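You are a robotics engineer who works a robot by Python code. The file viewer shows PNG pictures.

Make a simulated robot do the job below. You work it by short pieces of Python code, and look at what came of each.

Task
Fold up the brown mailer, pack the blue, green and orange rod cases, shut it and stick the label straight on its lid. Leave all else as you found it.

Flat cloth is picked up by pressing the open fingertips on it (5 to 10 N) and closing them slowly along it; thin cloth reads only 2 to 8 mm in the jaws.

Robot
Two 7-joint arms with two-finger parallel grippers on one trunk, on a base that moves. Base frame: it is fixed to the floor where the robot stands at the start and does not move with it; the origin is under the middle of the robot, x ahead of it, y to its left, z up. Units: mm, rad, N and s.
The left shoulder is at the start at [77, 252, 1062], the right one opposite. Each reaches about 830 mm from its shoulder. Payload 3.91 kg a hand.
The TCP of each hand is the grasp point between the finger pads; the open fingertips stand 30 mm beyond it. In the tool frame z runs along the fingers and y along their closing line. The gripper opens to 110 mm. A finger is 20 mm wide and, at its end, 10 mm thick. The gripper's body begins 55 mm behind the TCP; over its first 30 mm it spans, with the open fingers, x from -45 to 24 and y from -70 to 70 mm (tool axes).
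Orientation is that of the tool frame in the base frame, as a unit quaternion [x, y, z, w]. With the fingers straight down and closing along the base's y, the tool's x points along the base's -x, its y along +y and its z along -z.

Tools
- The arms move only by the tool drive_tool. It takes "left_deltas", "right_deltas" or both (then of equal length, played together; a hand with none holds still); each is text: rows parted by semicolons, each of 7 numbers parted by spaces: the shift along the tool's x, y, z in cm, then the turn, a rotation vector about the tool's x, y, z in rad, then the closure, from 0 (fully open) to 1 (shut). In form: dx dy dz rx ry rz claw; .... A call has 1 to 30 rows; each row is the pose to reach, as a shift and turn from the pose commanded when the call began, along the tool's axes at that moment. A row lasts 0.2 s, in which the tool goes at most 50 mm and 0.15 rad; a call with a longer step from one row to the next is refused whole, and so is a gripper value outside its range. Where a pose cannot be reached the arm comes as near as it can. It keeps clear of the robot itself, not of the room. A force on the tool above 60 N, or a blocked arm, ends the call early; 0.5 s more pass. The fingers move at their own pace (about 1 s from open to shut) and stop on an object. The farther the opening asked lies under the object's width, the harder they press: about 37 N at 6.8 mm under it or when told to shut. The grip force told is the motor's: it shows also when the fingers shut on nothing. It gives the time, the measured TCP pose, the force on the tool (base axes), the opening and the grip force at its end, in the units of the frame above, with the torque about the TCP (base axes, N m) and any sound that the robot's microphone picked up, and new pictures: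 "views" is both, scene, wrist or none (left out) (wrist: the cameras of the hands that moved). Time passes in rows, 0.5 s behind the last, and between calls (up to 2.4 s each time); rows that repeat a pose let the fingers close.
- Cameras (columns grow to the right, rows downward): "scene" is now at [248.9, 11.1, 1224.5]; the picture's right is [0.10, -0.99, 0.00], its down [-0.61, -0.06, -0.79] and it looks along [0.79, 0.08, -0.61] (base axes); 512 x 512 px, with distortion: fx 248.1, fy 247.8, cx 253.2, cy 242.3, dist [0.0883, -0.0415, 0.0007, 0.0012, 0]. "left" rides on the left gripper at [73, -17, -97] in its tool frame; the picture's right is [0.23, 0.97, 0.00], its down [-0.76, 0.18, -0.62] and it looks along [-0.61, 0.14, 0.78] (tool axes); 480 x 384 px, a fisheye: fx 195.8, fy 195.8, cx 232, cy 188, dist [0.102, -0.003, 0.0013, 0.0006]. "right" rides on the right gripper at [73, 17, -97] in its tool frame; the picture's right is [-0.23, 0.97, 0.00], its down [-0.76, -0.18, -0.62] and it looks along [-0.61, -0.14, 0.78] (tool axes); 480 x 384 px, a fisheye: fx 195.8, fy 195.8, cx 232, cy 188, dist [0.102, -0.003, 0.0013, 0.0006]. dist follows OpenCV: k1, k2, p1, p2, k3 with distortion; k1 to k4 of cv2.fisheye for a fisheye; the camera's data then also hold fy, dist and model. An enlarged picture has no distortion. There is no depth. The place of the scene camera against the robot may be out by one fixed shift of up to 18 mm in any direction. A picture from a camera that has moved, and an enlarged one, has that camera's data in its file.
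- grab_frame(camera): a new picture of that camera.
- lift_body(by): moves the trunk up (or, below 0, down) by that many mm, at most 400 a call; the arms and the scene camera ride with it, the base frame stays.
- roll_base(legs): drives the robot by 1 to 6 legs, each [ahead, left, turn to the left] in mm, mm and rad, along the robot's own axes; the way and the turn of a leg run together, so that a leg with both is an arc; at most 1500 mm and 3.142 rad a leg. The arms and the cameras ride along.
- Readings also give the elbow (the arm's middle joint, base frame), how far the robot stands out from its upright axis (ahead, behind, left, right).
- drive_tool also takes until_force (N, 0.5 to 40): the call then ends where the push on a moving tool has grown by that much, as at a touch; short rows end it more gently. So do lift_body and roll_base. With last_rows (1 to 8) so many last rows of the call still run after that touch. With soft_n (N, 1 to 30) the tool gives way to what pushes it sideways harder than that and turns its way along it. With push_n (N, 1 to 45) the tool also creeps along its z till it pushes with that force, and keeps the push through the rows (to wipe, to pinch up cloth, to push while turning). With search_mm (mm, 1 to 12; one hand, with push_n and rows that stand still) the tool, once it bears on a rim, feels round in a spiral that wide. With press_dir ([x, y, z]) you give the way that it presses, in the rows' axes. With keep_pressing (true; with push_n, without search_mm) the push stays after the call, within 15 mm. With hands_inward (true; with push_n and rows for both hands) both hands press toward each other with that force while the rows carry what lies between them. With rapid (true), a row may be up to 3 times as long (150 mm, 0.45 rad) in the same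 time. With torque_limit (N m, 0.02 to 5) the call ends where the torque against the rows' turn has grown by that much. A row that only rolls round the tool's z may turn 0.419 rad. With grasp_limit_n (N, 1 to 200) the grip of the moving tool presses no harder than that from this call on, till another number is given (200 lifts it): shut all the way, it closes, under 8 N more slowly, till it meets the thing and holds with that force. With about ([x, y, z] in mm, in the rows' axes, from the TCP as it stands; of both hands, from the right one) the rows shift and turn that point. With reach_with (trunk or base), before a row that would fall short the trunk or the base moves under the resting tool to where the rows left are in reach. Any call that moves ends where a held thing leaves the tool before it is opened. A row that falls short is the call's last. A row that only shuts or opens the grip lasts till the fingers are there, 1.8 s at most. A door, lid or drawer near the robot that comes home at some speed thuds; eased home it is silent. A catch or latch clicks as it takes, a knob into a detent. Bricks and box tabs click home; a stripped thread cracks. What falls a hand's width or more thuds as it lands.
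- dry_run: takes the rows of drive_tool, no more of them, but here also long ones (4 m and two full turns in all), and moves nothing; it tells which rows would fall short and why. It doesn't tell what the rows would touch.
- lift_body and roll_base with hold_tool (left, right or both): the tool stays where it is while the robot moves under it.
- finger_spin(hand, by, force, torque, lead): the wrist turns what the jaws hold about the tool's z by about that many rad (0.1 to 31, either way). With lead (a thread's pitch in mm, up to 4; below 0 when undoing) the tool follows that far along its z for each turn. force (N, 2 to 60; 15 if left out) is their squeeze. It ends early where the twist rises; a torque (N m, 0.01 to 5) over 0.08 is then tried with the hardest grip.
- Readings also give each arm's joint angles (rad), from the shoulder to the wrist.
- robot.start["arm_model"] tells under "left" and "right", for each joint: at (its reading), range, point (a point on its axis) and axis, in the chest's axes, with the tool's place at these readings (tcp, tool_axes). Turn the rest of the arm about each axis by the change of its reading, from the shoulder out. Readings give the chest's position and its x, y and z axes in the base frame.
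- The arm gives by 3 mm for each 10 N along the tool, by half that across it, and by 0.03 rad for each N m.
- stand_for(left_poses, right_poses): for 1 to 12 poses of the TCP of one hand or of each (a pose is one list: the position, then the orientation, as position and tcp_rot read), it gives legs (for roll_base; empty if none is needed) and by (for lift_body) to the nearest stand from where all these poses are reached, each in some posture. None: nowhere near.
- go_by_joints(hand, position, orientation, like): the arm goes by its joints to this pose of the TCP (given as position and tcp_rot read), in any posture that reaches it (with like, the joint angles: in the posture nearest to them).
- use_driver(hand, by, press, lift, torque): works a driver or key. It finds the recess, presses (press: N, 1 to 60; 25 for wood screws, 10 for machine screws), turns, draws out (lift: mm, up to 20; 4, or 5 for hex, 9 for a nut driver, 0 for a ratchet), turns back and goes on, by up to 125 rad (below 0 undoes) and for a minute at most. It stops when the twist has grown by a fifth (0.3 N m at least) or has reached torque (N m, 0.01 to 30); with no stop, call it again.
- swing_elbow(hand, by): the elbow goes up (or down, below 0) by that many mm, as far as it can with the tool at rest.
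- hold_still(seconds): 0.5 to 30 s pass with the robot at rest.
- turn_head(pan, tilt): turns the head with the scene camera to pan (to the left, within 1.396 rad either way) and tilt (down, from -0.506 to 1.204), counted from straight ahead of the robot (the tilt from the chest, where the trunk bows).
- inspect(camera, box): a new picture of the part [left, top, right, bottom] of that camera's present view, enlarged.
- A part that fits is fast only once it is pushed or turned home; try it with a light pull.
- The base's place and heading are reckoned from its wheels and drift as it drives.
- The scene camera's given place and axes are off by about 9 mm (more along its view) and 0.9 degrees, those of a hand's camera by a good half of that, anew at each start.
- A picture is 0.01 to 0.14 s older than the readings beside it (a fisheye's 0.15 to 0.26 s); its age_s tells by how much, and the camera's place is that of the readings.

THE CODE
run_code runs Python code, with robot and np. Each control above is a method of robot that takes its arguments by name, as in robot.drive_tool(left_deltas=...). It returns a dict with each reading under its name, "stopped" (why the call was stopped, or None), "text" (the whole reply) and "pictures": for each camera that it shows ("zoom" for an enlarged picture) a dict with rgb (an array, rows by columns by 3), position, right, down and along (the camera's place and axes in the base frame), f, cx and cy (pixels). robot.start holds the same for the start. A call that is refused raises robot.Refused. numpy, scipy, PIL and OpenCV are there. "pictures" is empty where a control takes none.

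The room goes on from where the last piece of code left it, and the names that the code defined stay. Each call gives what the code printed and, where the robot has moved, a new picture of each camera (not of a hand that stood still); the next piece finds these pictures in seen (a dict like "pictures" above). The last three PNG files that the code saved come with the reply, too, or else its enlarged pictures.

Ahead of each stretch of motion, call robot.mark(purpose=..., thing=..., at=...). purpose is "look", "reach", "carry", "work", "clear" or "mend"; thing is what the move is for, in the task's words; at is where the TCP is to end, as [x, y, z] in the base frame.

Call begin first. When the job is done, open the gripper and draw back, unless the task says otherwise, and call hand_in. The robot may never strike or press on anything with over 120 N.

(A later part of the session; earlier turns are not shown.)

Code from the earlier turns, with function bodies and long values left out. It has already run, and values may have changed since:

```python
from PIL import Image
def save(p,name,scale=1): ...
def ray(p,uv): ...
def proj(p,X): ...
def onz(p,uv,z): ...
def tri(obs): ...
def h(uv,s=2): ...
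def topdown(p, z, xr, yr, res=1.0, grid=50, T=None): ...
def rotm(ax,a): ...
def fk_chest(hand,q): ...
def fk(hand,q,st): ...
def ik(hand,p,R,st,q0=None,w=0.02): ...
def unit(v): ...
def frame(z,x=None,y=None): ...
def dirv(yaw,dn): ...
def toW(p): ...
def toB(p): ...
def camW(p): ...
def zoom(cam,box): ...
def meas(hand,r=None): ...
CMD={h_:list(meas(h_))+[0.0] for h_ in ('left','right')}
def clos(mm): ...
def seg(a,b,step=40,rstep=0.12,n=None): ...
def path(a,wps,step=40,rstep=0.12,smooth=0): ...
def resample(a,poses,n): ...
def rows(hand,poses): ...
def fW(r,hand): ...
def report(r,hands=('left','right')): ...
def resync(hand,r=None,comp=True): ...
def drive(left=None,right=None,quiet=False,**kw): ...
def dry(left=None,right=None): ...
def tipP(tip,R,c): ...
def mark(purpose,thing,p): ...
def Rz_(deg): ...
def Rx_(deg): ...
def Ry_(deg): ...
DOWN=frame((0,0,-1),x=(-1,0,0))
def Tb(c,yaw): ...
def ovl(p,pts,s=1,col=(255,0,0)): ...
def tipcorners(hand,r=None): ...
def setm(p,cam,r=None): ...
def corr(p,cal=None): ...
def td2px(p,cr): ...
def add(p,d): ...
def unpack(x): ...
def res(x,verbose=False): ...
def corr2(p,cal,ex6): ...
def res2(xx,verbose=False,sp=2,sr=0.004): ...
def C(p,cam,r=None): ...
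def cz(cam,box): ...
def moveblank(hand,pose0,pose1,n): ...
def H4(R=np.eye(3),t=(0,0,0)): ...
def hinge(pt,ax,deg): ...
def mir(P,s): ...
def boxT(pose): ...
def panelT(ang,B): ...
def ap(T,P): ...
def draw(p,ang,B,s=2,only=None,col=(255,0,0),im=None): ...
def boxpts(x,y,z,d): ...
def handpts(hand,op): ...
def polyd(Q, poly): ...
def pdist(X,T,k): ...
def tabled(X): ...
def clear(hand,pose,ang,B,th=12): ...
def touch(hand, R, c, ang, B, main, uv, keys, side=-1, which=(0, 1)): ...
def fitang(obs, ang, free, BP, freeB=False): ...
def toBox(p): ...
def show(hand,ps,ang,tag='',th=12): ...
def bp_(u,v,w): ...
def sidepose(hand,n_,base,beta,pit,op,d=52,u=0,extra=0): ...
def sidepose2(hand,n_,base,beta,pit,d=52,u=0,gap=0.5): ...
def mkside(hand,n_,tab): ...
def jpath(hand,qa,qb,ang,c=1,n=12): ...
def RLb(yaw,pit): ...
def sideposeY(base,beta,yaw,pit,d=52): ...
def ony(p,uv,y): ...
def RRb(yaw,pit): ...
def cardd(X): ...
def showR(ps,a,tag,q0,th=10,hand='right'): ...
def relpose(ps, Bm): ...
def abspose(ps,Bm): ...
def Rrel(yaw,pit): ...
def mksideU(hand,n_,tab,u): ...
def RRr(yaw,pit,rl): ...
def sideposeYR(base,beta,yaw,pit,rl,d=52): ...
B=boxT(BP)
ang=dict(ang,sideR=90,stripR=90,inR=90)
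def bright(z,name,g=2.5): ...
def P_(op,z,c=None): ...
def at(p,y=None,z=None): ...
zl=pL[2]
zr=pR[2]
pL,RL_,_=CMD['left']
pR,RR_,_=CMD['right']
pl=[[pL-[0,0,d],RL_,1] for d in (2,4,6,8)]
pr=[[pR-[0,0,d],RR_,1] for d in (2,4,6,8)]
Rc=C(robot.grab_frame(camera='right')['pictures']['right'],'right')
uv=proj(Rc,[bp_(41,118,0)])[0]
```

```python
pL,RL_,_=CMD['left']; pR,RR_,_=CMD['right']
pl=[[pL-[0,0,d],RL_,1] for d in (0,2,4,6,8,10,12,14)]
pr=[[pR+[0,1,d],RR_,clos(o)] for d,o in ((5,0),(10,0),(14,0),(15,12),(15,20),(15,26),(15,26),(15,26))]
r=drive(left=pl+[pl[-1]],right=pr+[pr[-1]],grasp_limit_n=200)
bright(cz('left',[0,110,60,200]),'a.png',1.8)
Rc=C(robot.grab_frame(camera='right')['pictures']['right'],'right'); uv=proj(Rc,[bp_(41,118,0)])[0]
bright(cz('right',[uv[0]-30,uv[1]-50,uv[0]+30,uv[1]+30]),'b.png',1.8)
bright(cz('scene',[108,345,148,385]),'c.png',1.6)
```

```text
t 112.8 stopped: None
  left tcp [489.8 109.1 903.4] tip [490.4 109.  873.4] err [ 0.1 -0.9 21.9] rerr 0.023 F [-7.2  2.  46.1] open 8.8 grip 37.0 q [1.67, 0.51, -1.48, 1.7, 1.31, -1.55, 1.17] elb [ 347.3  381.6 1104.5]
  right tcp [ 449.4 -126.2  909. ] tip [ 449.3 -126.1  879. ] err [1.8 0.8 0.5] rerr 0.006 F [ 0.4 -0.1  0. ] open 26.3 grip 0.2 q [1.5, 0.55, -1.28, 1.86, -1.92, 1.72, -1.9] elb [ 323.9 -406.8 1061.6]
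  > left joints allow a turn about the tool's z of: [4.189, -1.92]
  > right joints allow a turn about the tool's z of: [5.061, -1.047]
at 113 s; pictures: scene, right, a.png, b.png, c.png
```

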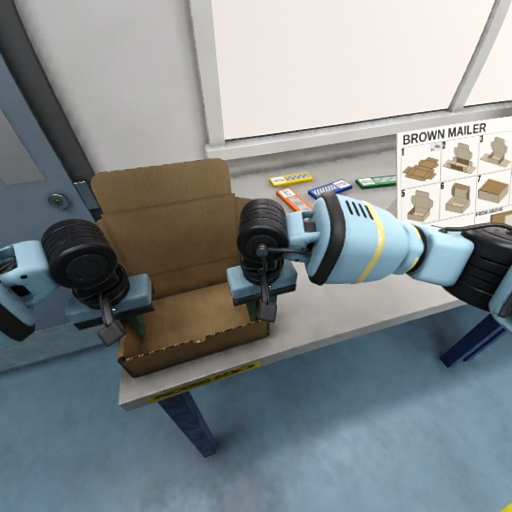

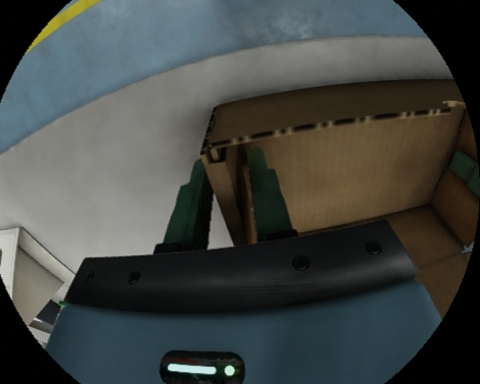

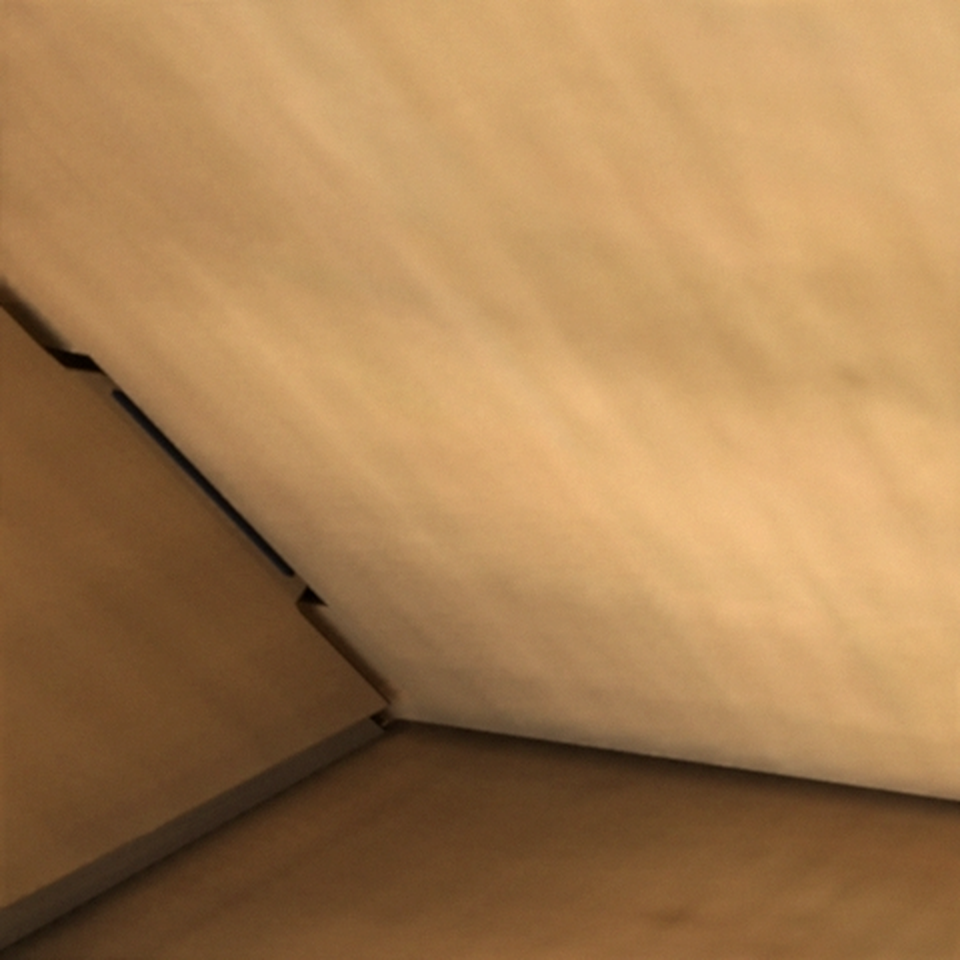

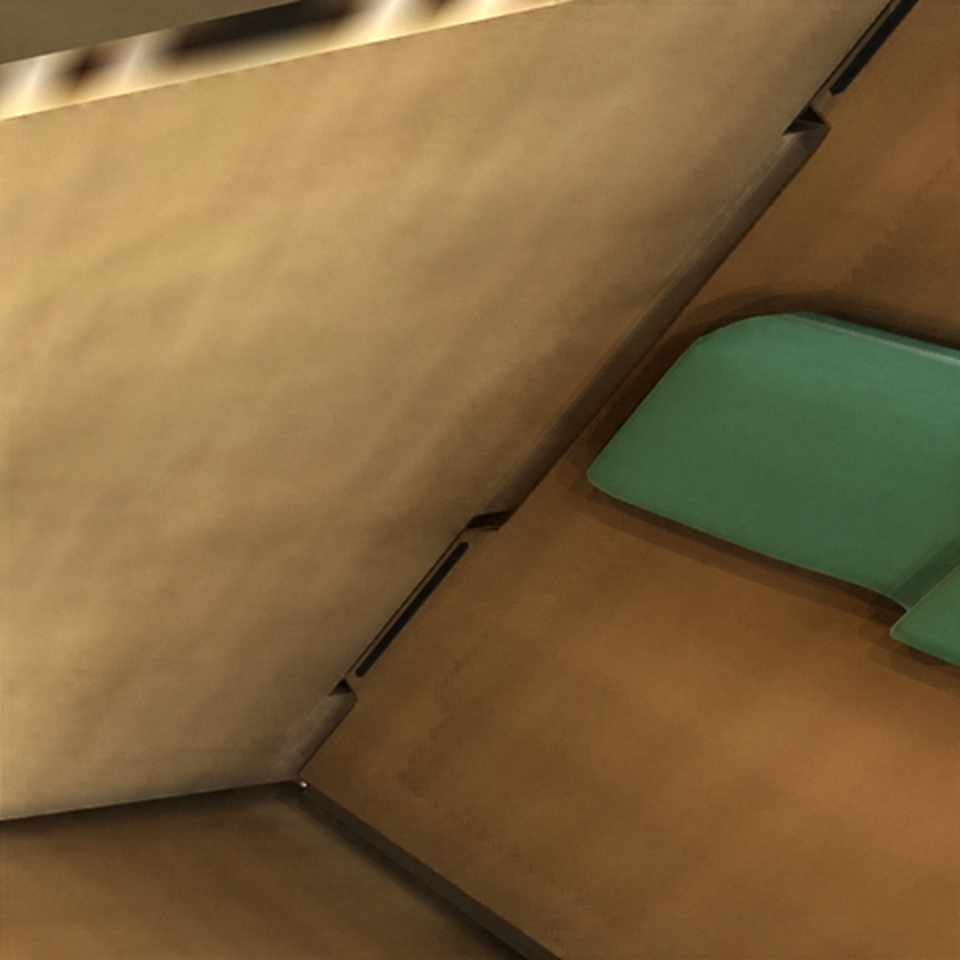

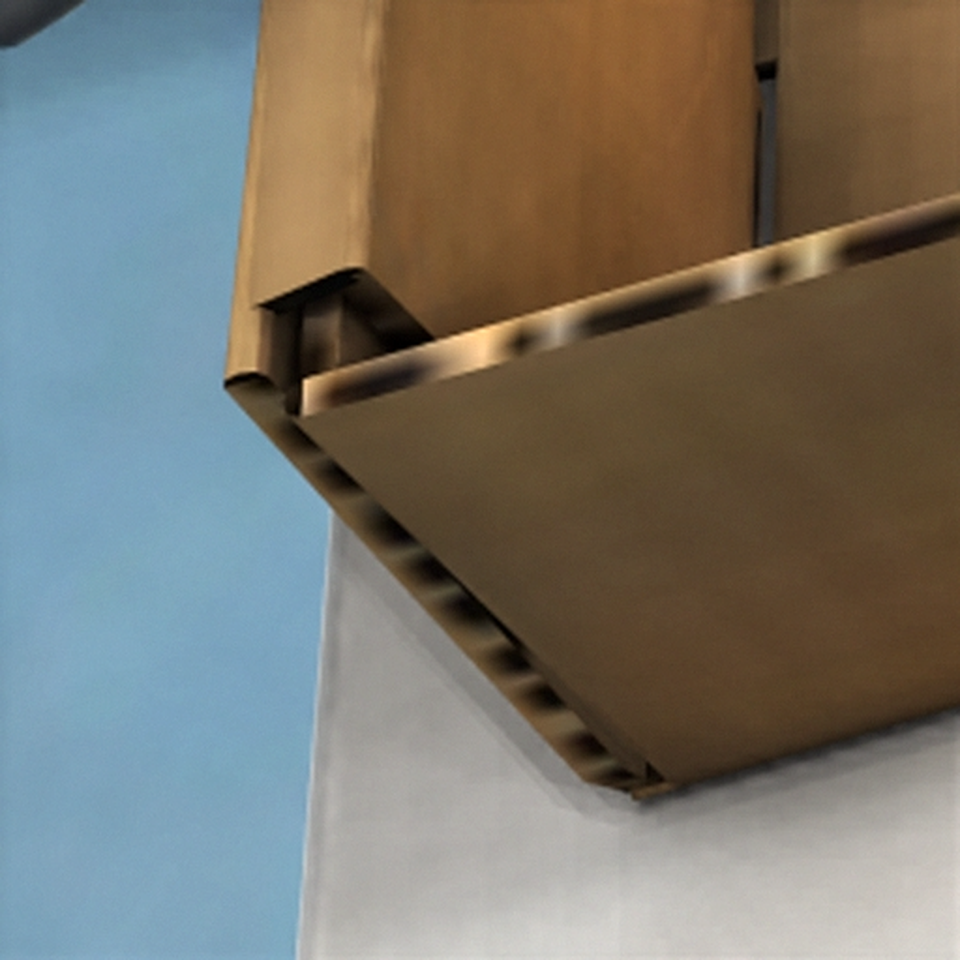

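```python
pL,RL_,_=CMD['left']
pl=[[pL+[0,0,d],RL_,clos(o)] for d,o in ((4,0),(8,0),(11,5),(13,8),(16,11),(19,14),(21,17),(21,17))]
r=drive(left=pl)
Rc=C(robot.grab_frame(camera='right')['pictures']['right'],'right'); uv=proj(Rc,[bp_(41,118,0)])[0]
bright(cz('right',[uv[0]-30,uv[1]-50,uv[0]+30,uv[1]+30]),'b.png',1.8)
bright(cz('scene',[108,345,148,385]),'c.png',1.6)
bright(cz('right',[185,125,245,185]),'a.png',1.6)
```

```text
t 115.2 stopped: None
  left tcp [488.5 112.7 899.6] tip [488.6 112.9 869.6] err [-1.3  2.7 -2.9] rerr 0.010 F [-0.4 -0.1 -0.1] open 17.2 grip 0.8 q [1.66, 0.52, -1.48, 1.7, 1.32, -1.56, 1.17] elb [ 348.7  383.9 1101.9]
  right tcp [ 450.9 -126.4  908.4] tip [ 450.8 -126.2  878.4] err [ 3.4  0.6 -0.1] rerr 0.009 F [-0.  -1.4  0.5] open 26.3 grip 0.0 q [1.5, 0.55, -1.28, 1.86, -1.92, 1.72, -1.9] elb [ 323.9 -406.8 1061.6]
  > left joints allow a turn about the tool's z of: [4.189, -2.094]
at 115 s; pictures: scene, left, b.png, c.png, a.png
```

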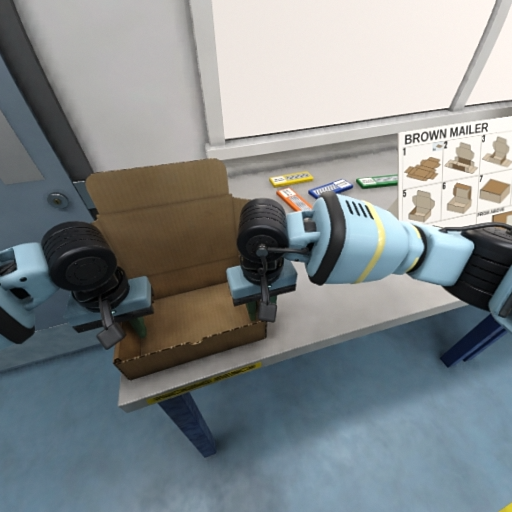

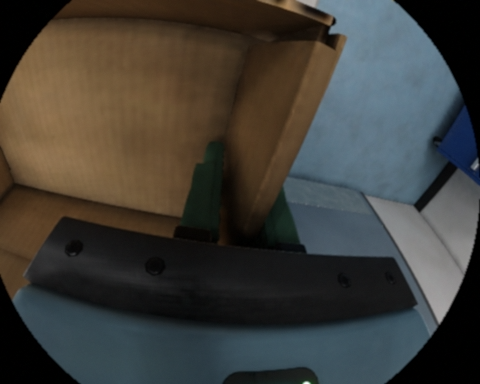

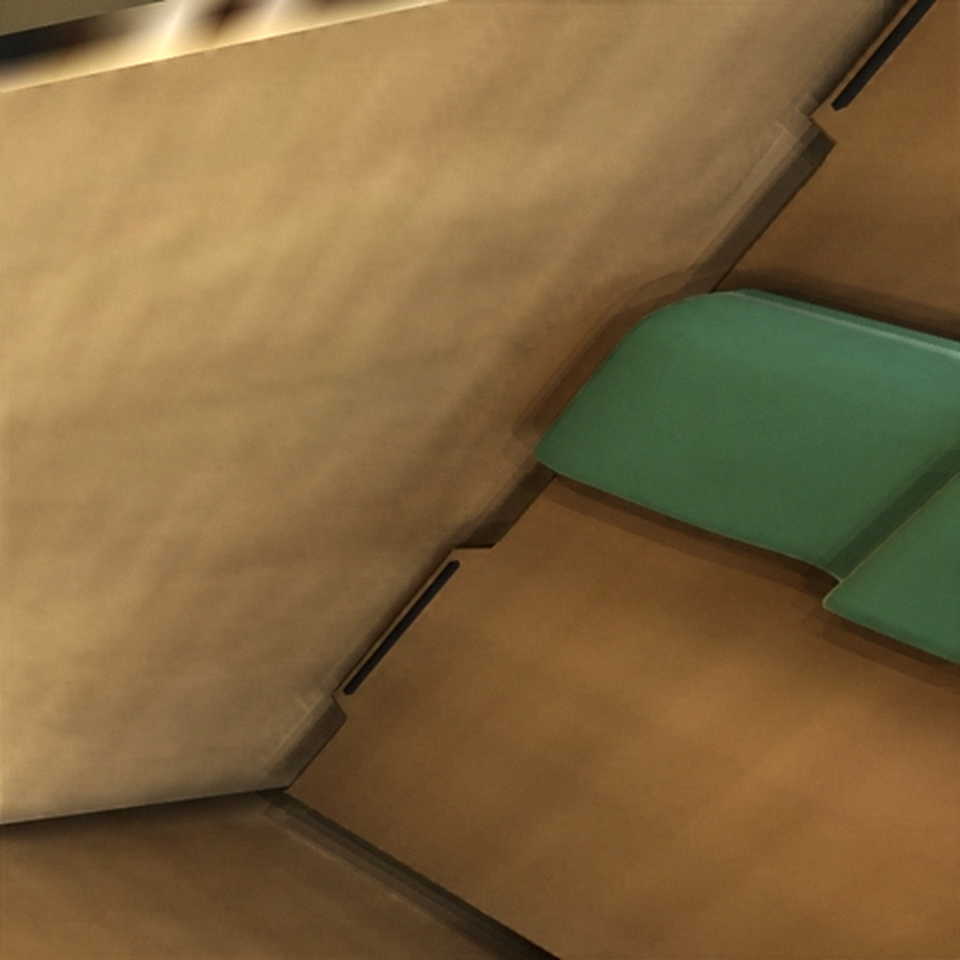

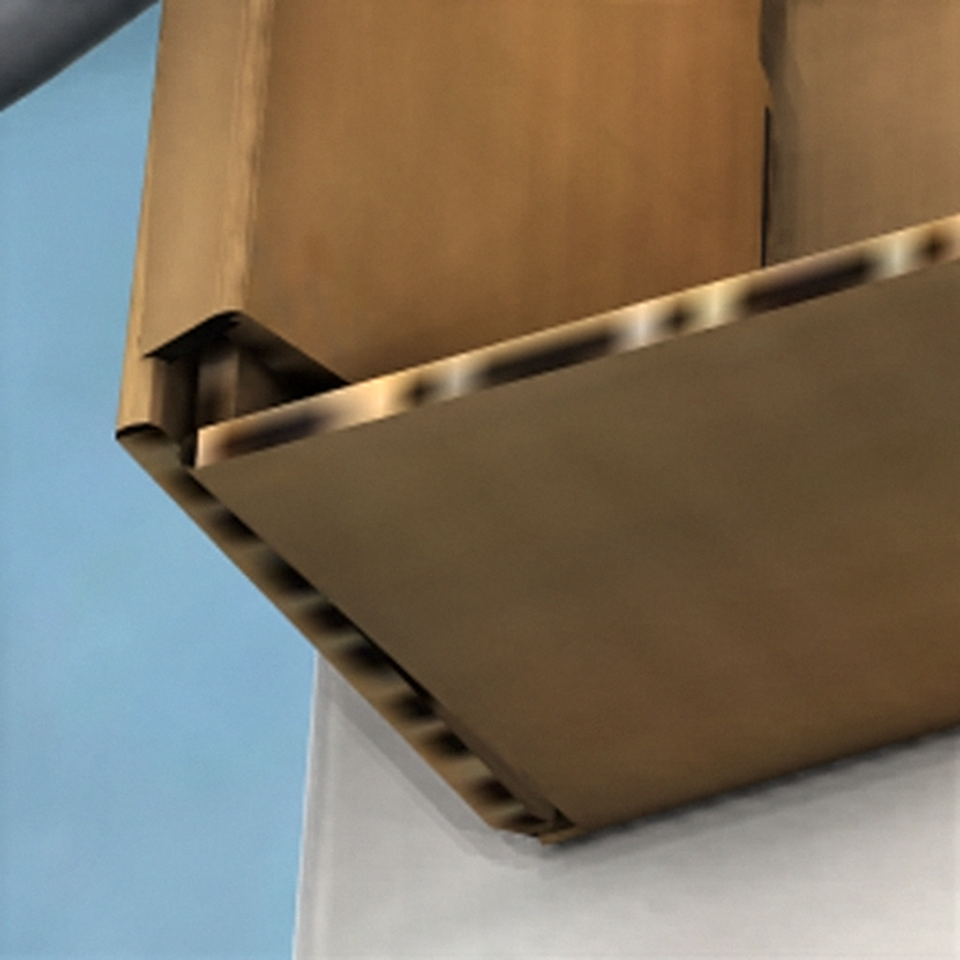

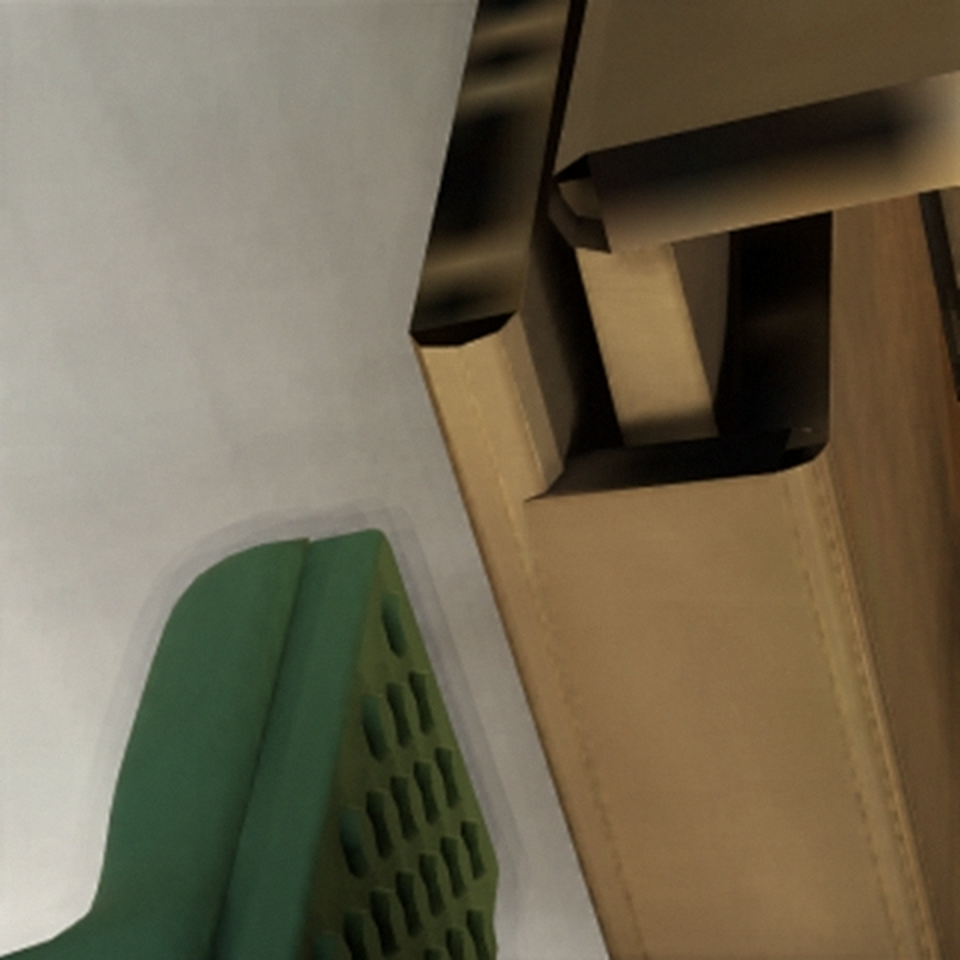

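```python
pL,RL_,_=CMD['left']; z0=pL[2]
pl=[[at(pL,111,z0+d),RL_,clos(o)] for d,o in ((8,20),(18,20),(27,16),(27,0),(27,0),(27,0))]
mark('mend','brown mailer (seat the left side wall tabs)',at(pL,111,z0))
r=drive(left=pl,grasp_limit_n=29)
pl=[[at(pL,111,z0+27-d),RL_,1] for d in (4,8,12,16,20,24,28,32,36)]
r=drive(left=pl+[pl[-1]])
Rc=C(robot.grab_frame(camera='right')['pictures']['right'],'right'); uv=proj(Rc,[bp_(41,118,0)])[0]
bright(cz('right',[uv[0]-30,uv[1]-50,uv[0]+30,uv[1]+30]),'b.png',1.8)
bright(cz('scene',[108,345,148,385]),'c.png',1.6)
```

```text
t 117.9 stopped: None
  left tcp [489.4 114.  925.9] tip [489.3 114.2 895.9] err [-0.3  3.  -3.6] rerr 0.010 F [-0.8 -0.2 -0.7] open 8.7 grip 26.3 q [1.71, 0.52, -1.46, 1.72, 1.37, -1.59, 1.18] elb [ 346.7  385.6 1116.2]
  right tcp [ 451.2 -125.8  908.2] tip [ 451.1 -125.6  878.2] err [ 3.7  1.2 -0.3] rerr 0.009 F [-0.9  0.5  0. ] open 26.3 grip 0.0 q [1.5, 0.55, -1.28, 1.86, -1.92, 1.71, -1.9] elb [ 319.3 -406.7 1062.8]
  > left joints allow a turn about the tool's z of: [4.189, -1.92]
t 120.2 stopped: None
  left tcp [491.  111.4 908.1] tip [491.3 111.5 878.1] err [ 1.2  0.4 14.6] rerr 0.015 F [-3.4  3.2 35.7] open 9.0 grip 28.6 q [1.68, 0.51, -1.47, 1.7, 1.33, -1.57, 1.16] elb [ 345.8  384.7 1106.5]
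  right tcp [ 449.4 -125.8  907.3] tip [ 449.3 -125.6  877.3] err [ 1.9  1.2 -1.2] rerr 0.009 F [-1.2 -0.1  0.2] open 26.3 grip 0.1 q [1.5, 0.55, -1.28, 1.86, -1.92, 1.71, -1.9] elb [ 323.5 -402.4 1062.3]
  > left joints allow a turn about the tool's z of: [4.189, -2.094]
at 120 s; pictures: scene, left, b.png, c.png
```

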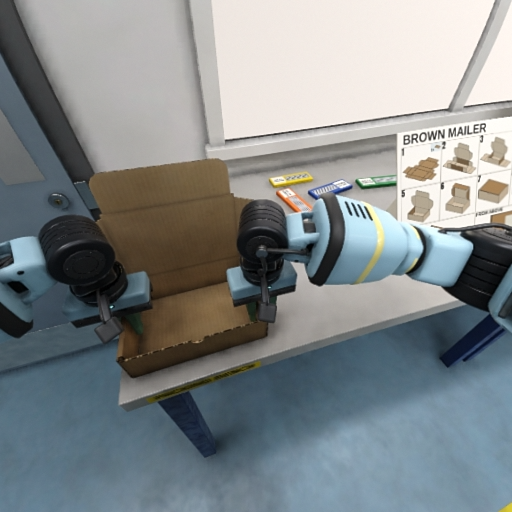

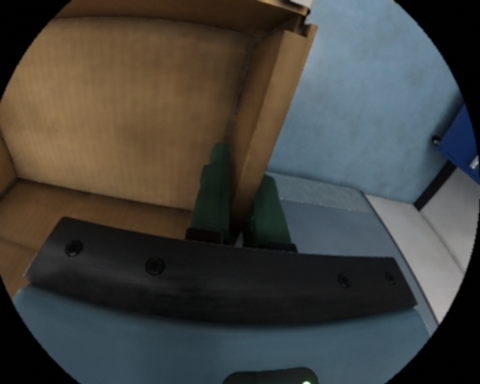

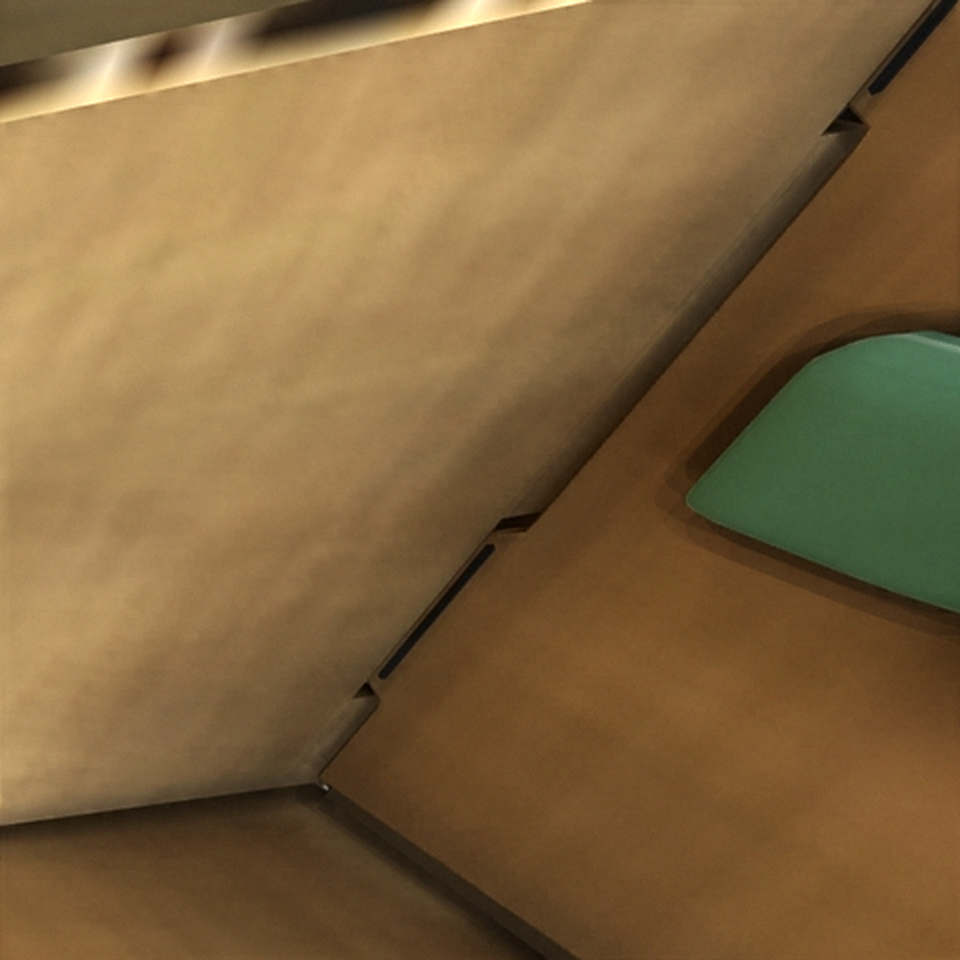

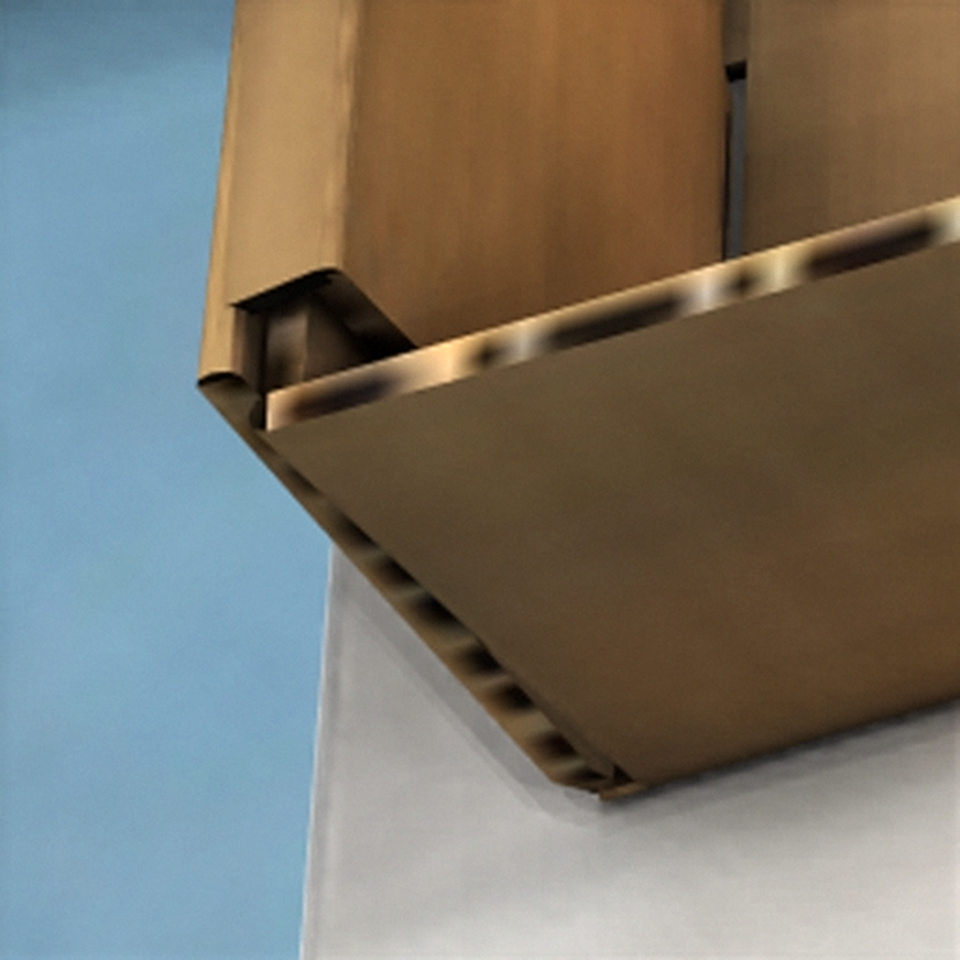

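```python
pL,RL_,_=CMD['left']
pl=[[pL-[0,0,d],RL_,1] for d in (2,4,6,8,10,12,14,16)]
r=drive(left=pl+[pl[-1]],grasp_limit_n=200)
Rc=C(robot.grab_frame(camera='right')['pictures']['right'],'right'); uv=proj(Rc,[bp_(41,118,0)])[0]
bright(cz('right',[uv[0]-30,uv[1]-50,uv[0]+30,uv[1]+30]),'b.png',1.8)
bright(cz('scene',[108,345,148,385]),'c.png',1.6)
```

```text
t 122.1 stopped: None
  left tcp [491.3 110.6 896.1] tip [491.6 110.4 866.1] err [ 1.5 -0.4 18.6] rerr 0.013 F [-0.8  1.  40.6] open 9.0 grip 36.9 q [1.65, 0.51, -1.48, 1.69, 1.3, -1.54, 1.16] elb [ 348.   380.  1100.9]
  right tcp [ 449.  -127.2  908.3] tip [ 448.9 -127.   878.3] err [ 1.5 -0.2 -0.2] rerr 0.008 F [-0.  -0.5  1.3] open 26.3 grip 0.1 q [1.5, 0.55, -1.28, 1.86, -1.92, 1.71, -1.9] elb [ 321.7 -406.  1063.1]
  > left joints allow a turn about the tool's z of: [4.189, -1.92]
  > heard: click, click
at 122 s; pictures: scene, left, b.png, c.png
```

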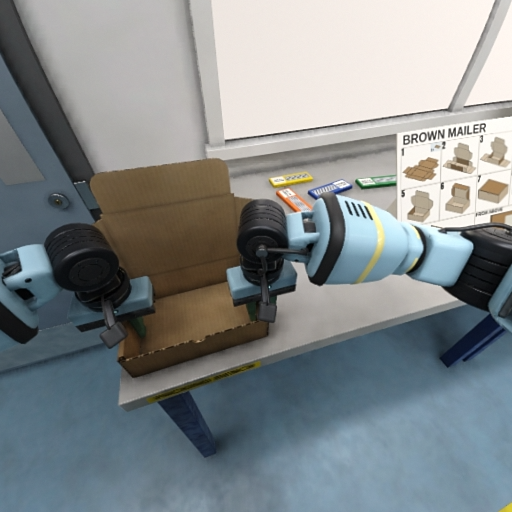

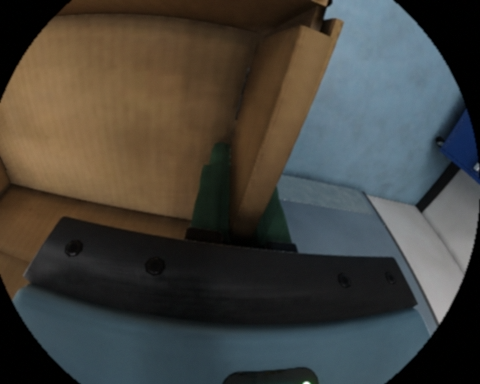

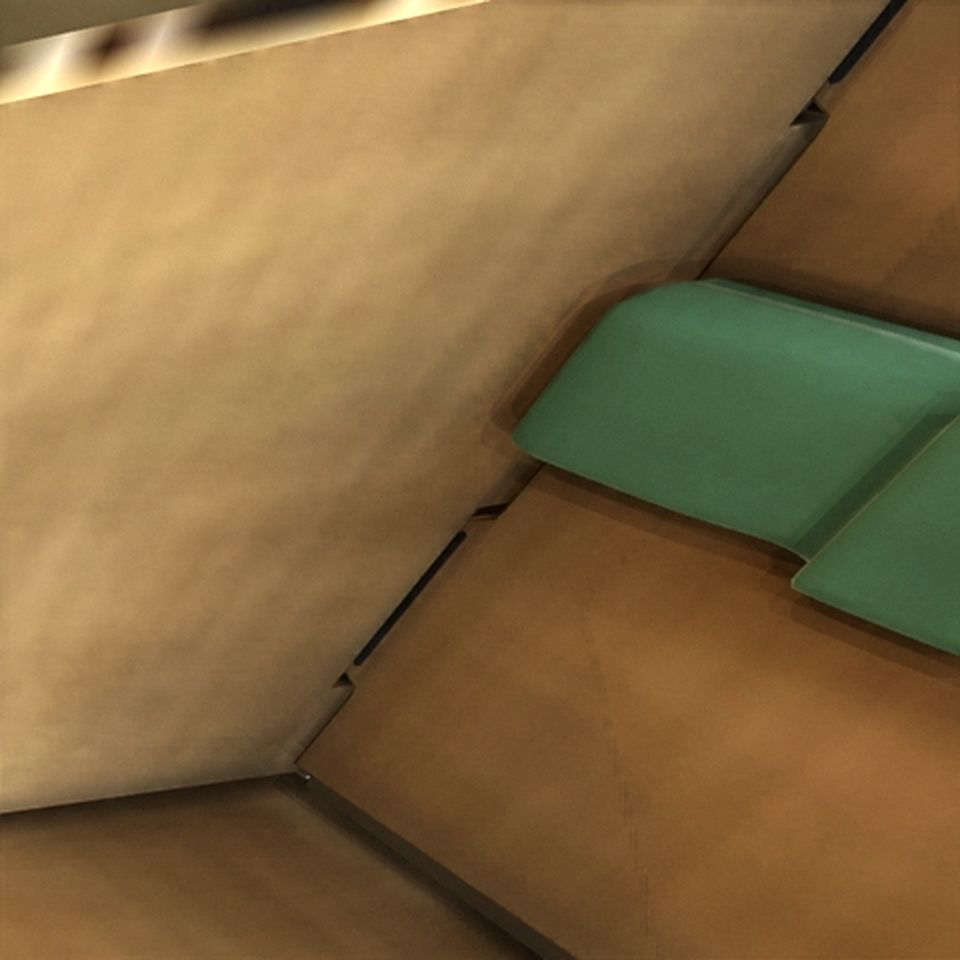

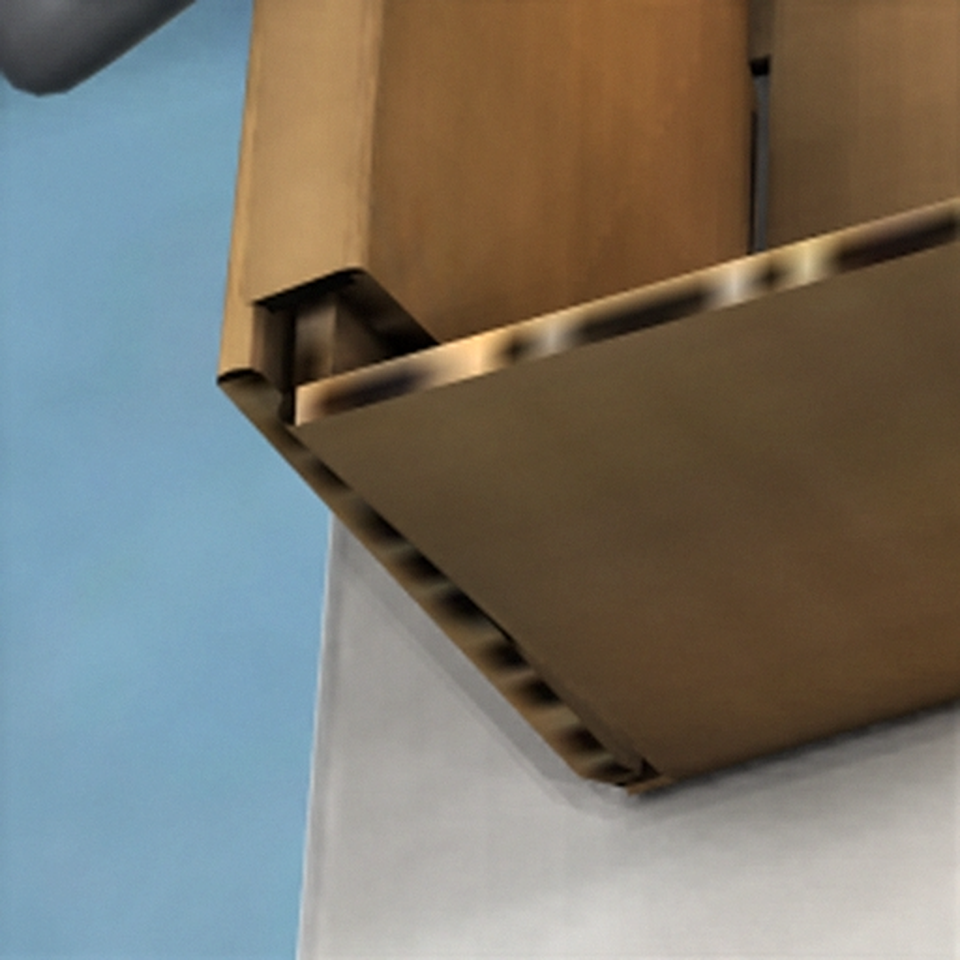

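```python
pL,RL_,_=CMD['left']; pR,RR_,_=CMD['right']
pl=[[pL+[0,0,d],RL_,clos(o)] for d,o in ((6,0),(12,0),(17,0),(18,10),(19,18),(20,28),(20,28))]
mark('clear','brown mailer (side walls)',pL+[0,0,130])
r=drive(left=pl,quiet=True); report(r,('left',))
Rc=C(robot.grab_frame(camera='right')['pictures']['right'],'right'); uv=proj(Rc,[bp_(41,118,0)])[0]
bright(cz('right',[uv[0]-30,uv[1]-50,uv[0]+30,uv[1]+30]),'b.png',1.8)
bright(cz('scene',[108,345,148,385]),'c.png',1.6)
```

```text
t 124.2 stopped: None
  left tcp [489.8 113.2 894.4] tip [489.7 113.3 864.4] err [ 0.1  2.2 -3.1] rerr 0.009 F [-0.   0.6 -0.6] open 28.3 grip 0.1 q [1.65, 0.51, -1.48, 1.69, 1.31, -1.56, 1.16] elb [ 343.9  383.3 1099.1]
  > left joints allow a turn about the tool's z of: [4.189, -2.094]
at 124 s; pictures: scene, left, b.png, c.png
```

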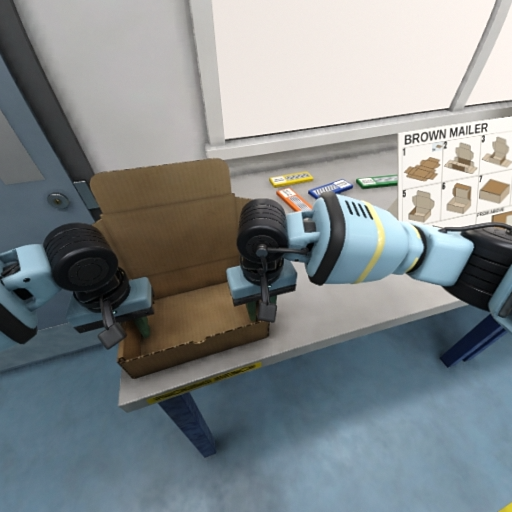

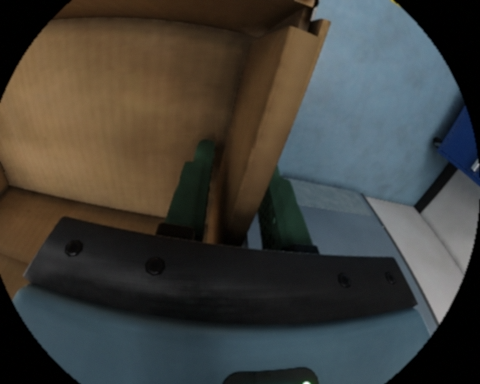

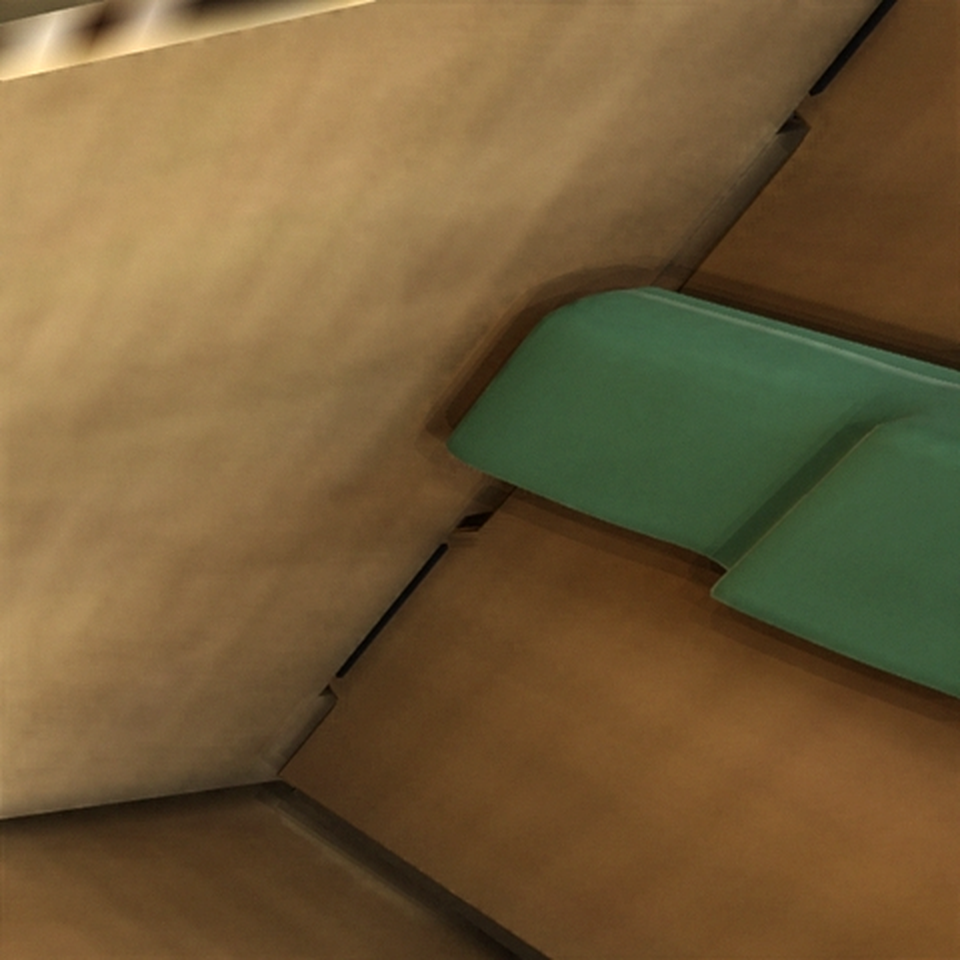

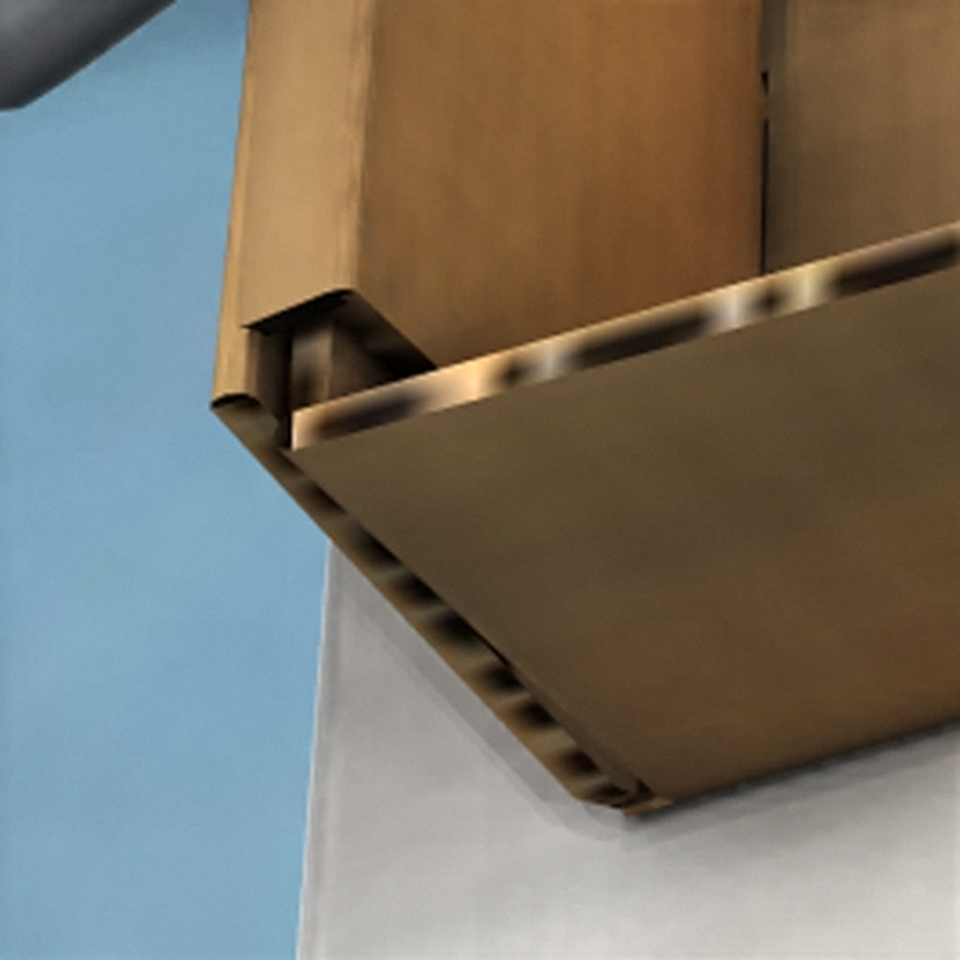

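```python
pL,RL_,cl=CMD['left']; pR,RR_,cr=CMD['right']
pl=path(CMD['left'],[[at(pL,111,985),RL_,cl],[np.array([455,95,1030]),DOWN,clos(66)]],step=35)
pr=path(CMD['right'],[[at(pR,None,985),RR_,cr],[np.array([400,-150,1030]),DOWN,clos(66)]],step=35)
mark('clear','brown mailer',pl[-1][0])
r=drive(left=pl,right=pr)
ZC=cz('scene',[255,140,415,240]); save(ZC,'a.png',2)
Image.fromarray(topdown(ZC,880,(700,1020),(-800,-300),0.5,20)).save('b.png')
Z=cz('scene',[60,140,340,420]); Image.fromarray(draw(Z,ang,B)).save('c.png')
```

```text
t 126.4 stopped: None
  left tcp [ 455.5   95.4 1025.9] tip [455.5  95.5 995.9] err [ 0.5  0.4 -4.1] rerr 0.005 F [-0.6 -0.3  0. ] open 66.1 grip 0.0 q [1.86, 0.51, -1.36, 1.86, 1.54, -1.76, 1.34] elb [ 355.6  380.3 1159. ]
  right tcp [ 400.7 -150.2 1029.6] tip [ 400.6 -150.1  999.6] err [ 0.7 -0.2 -0.4] rerr 0.008 F [-0.2 -0.3  0. ] open 66.2 grip 0.2 q [1.82, 0.68, -1.3, 2.11, -1.56, 1.78, -1.72] elb [ 325.4 -445.  1153.7]
  > left joints allow a turn about the tool's z of: [4.189, -1.571]
  > right joints allow a turn about the tool's z of: [4.712, -1.222]
at 126 s; pictures: scene, right, left, a.png, b.png, c.png
```

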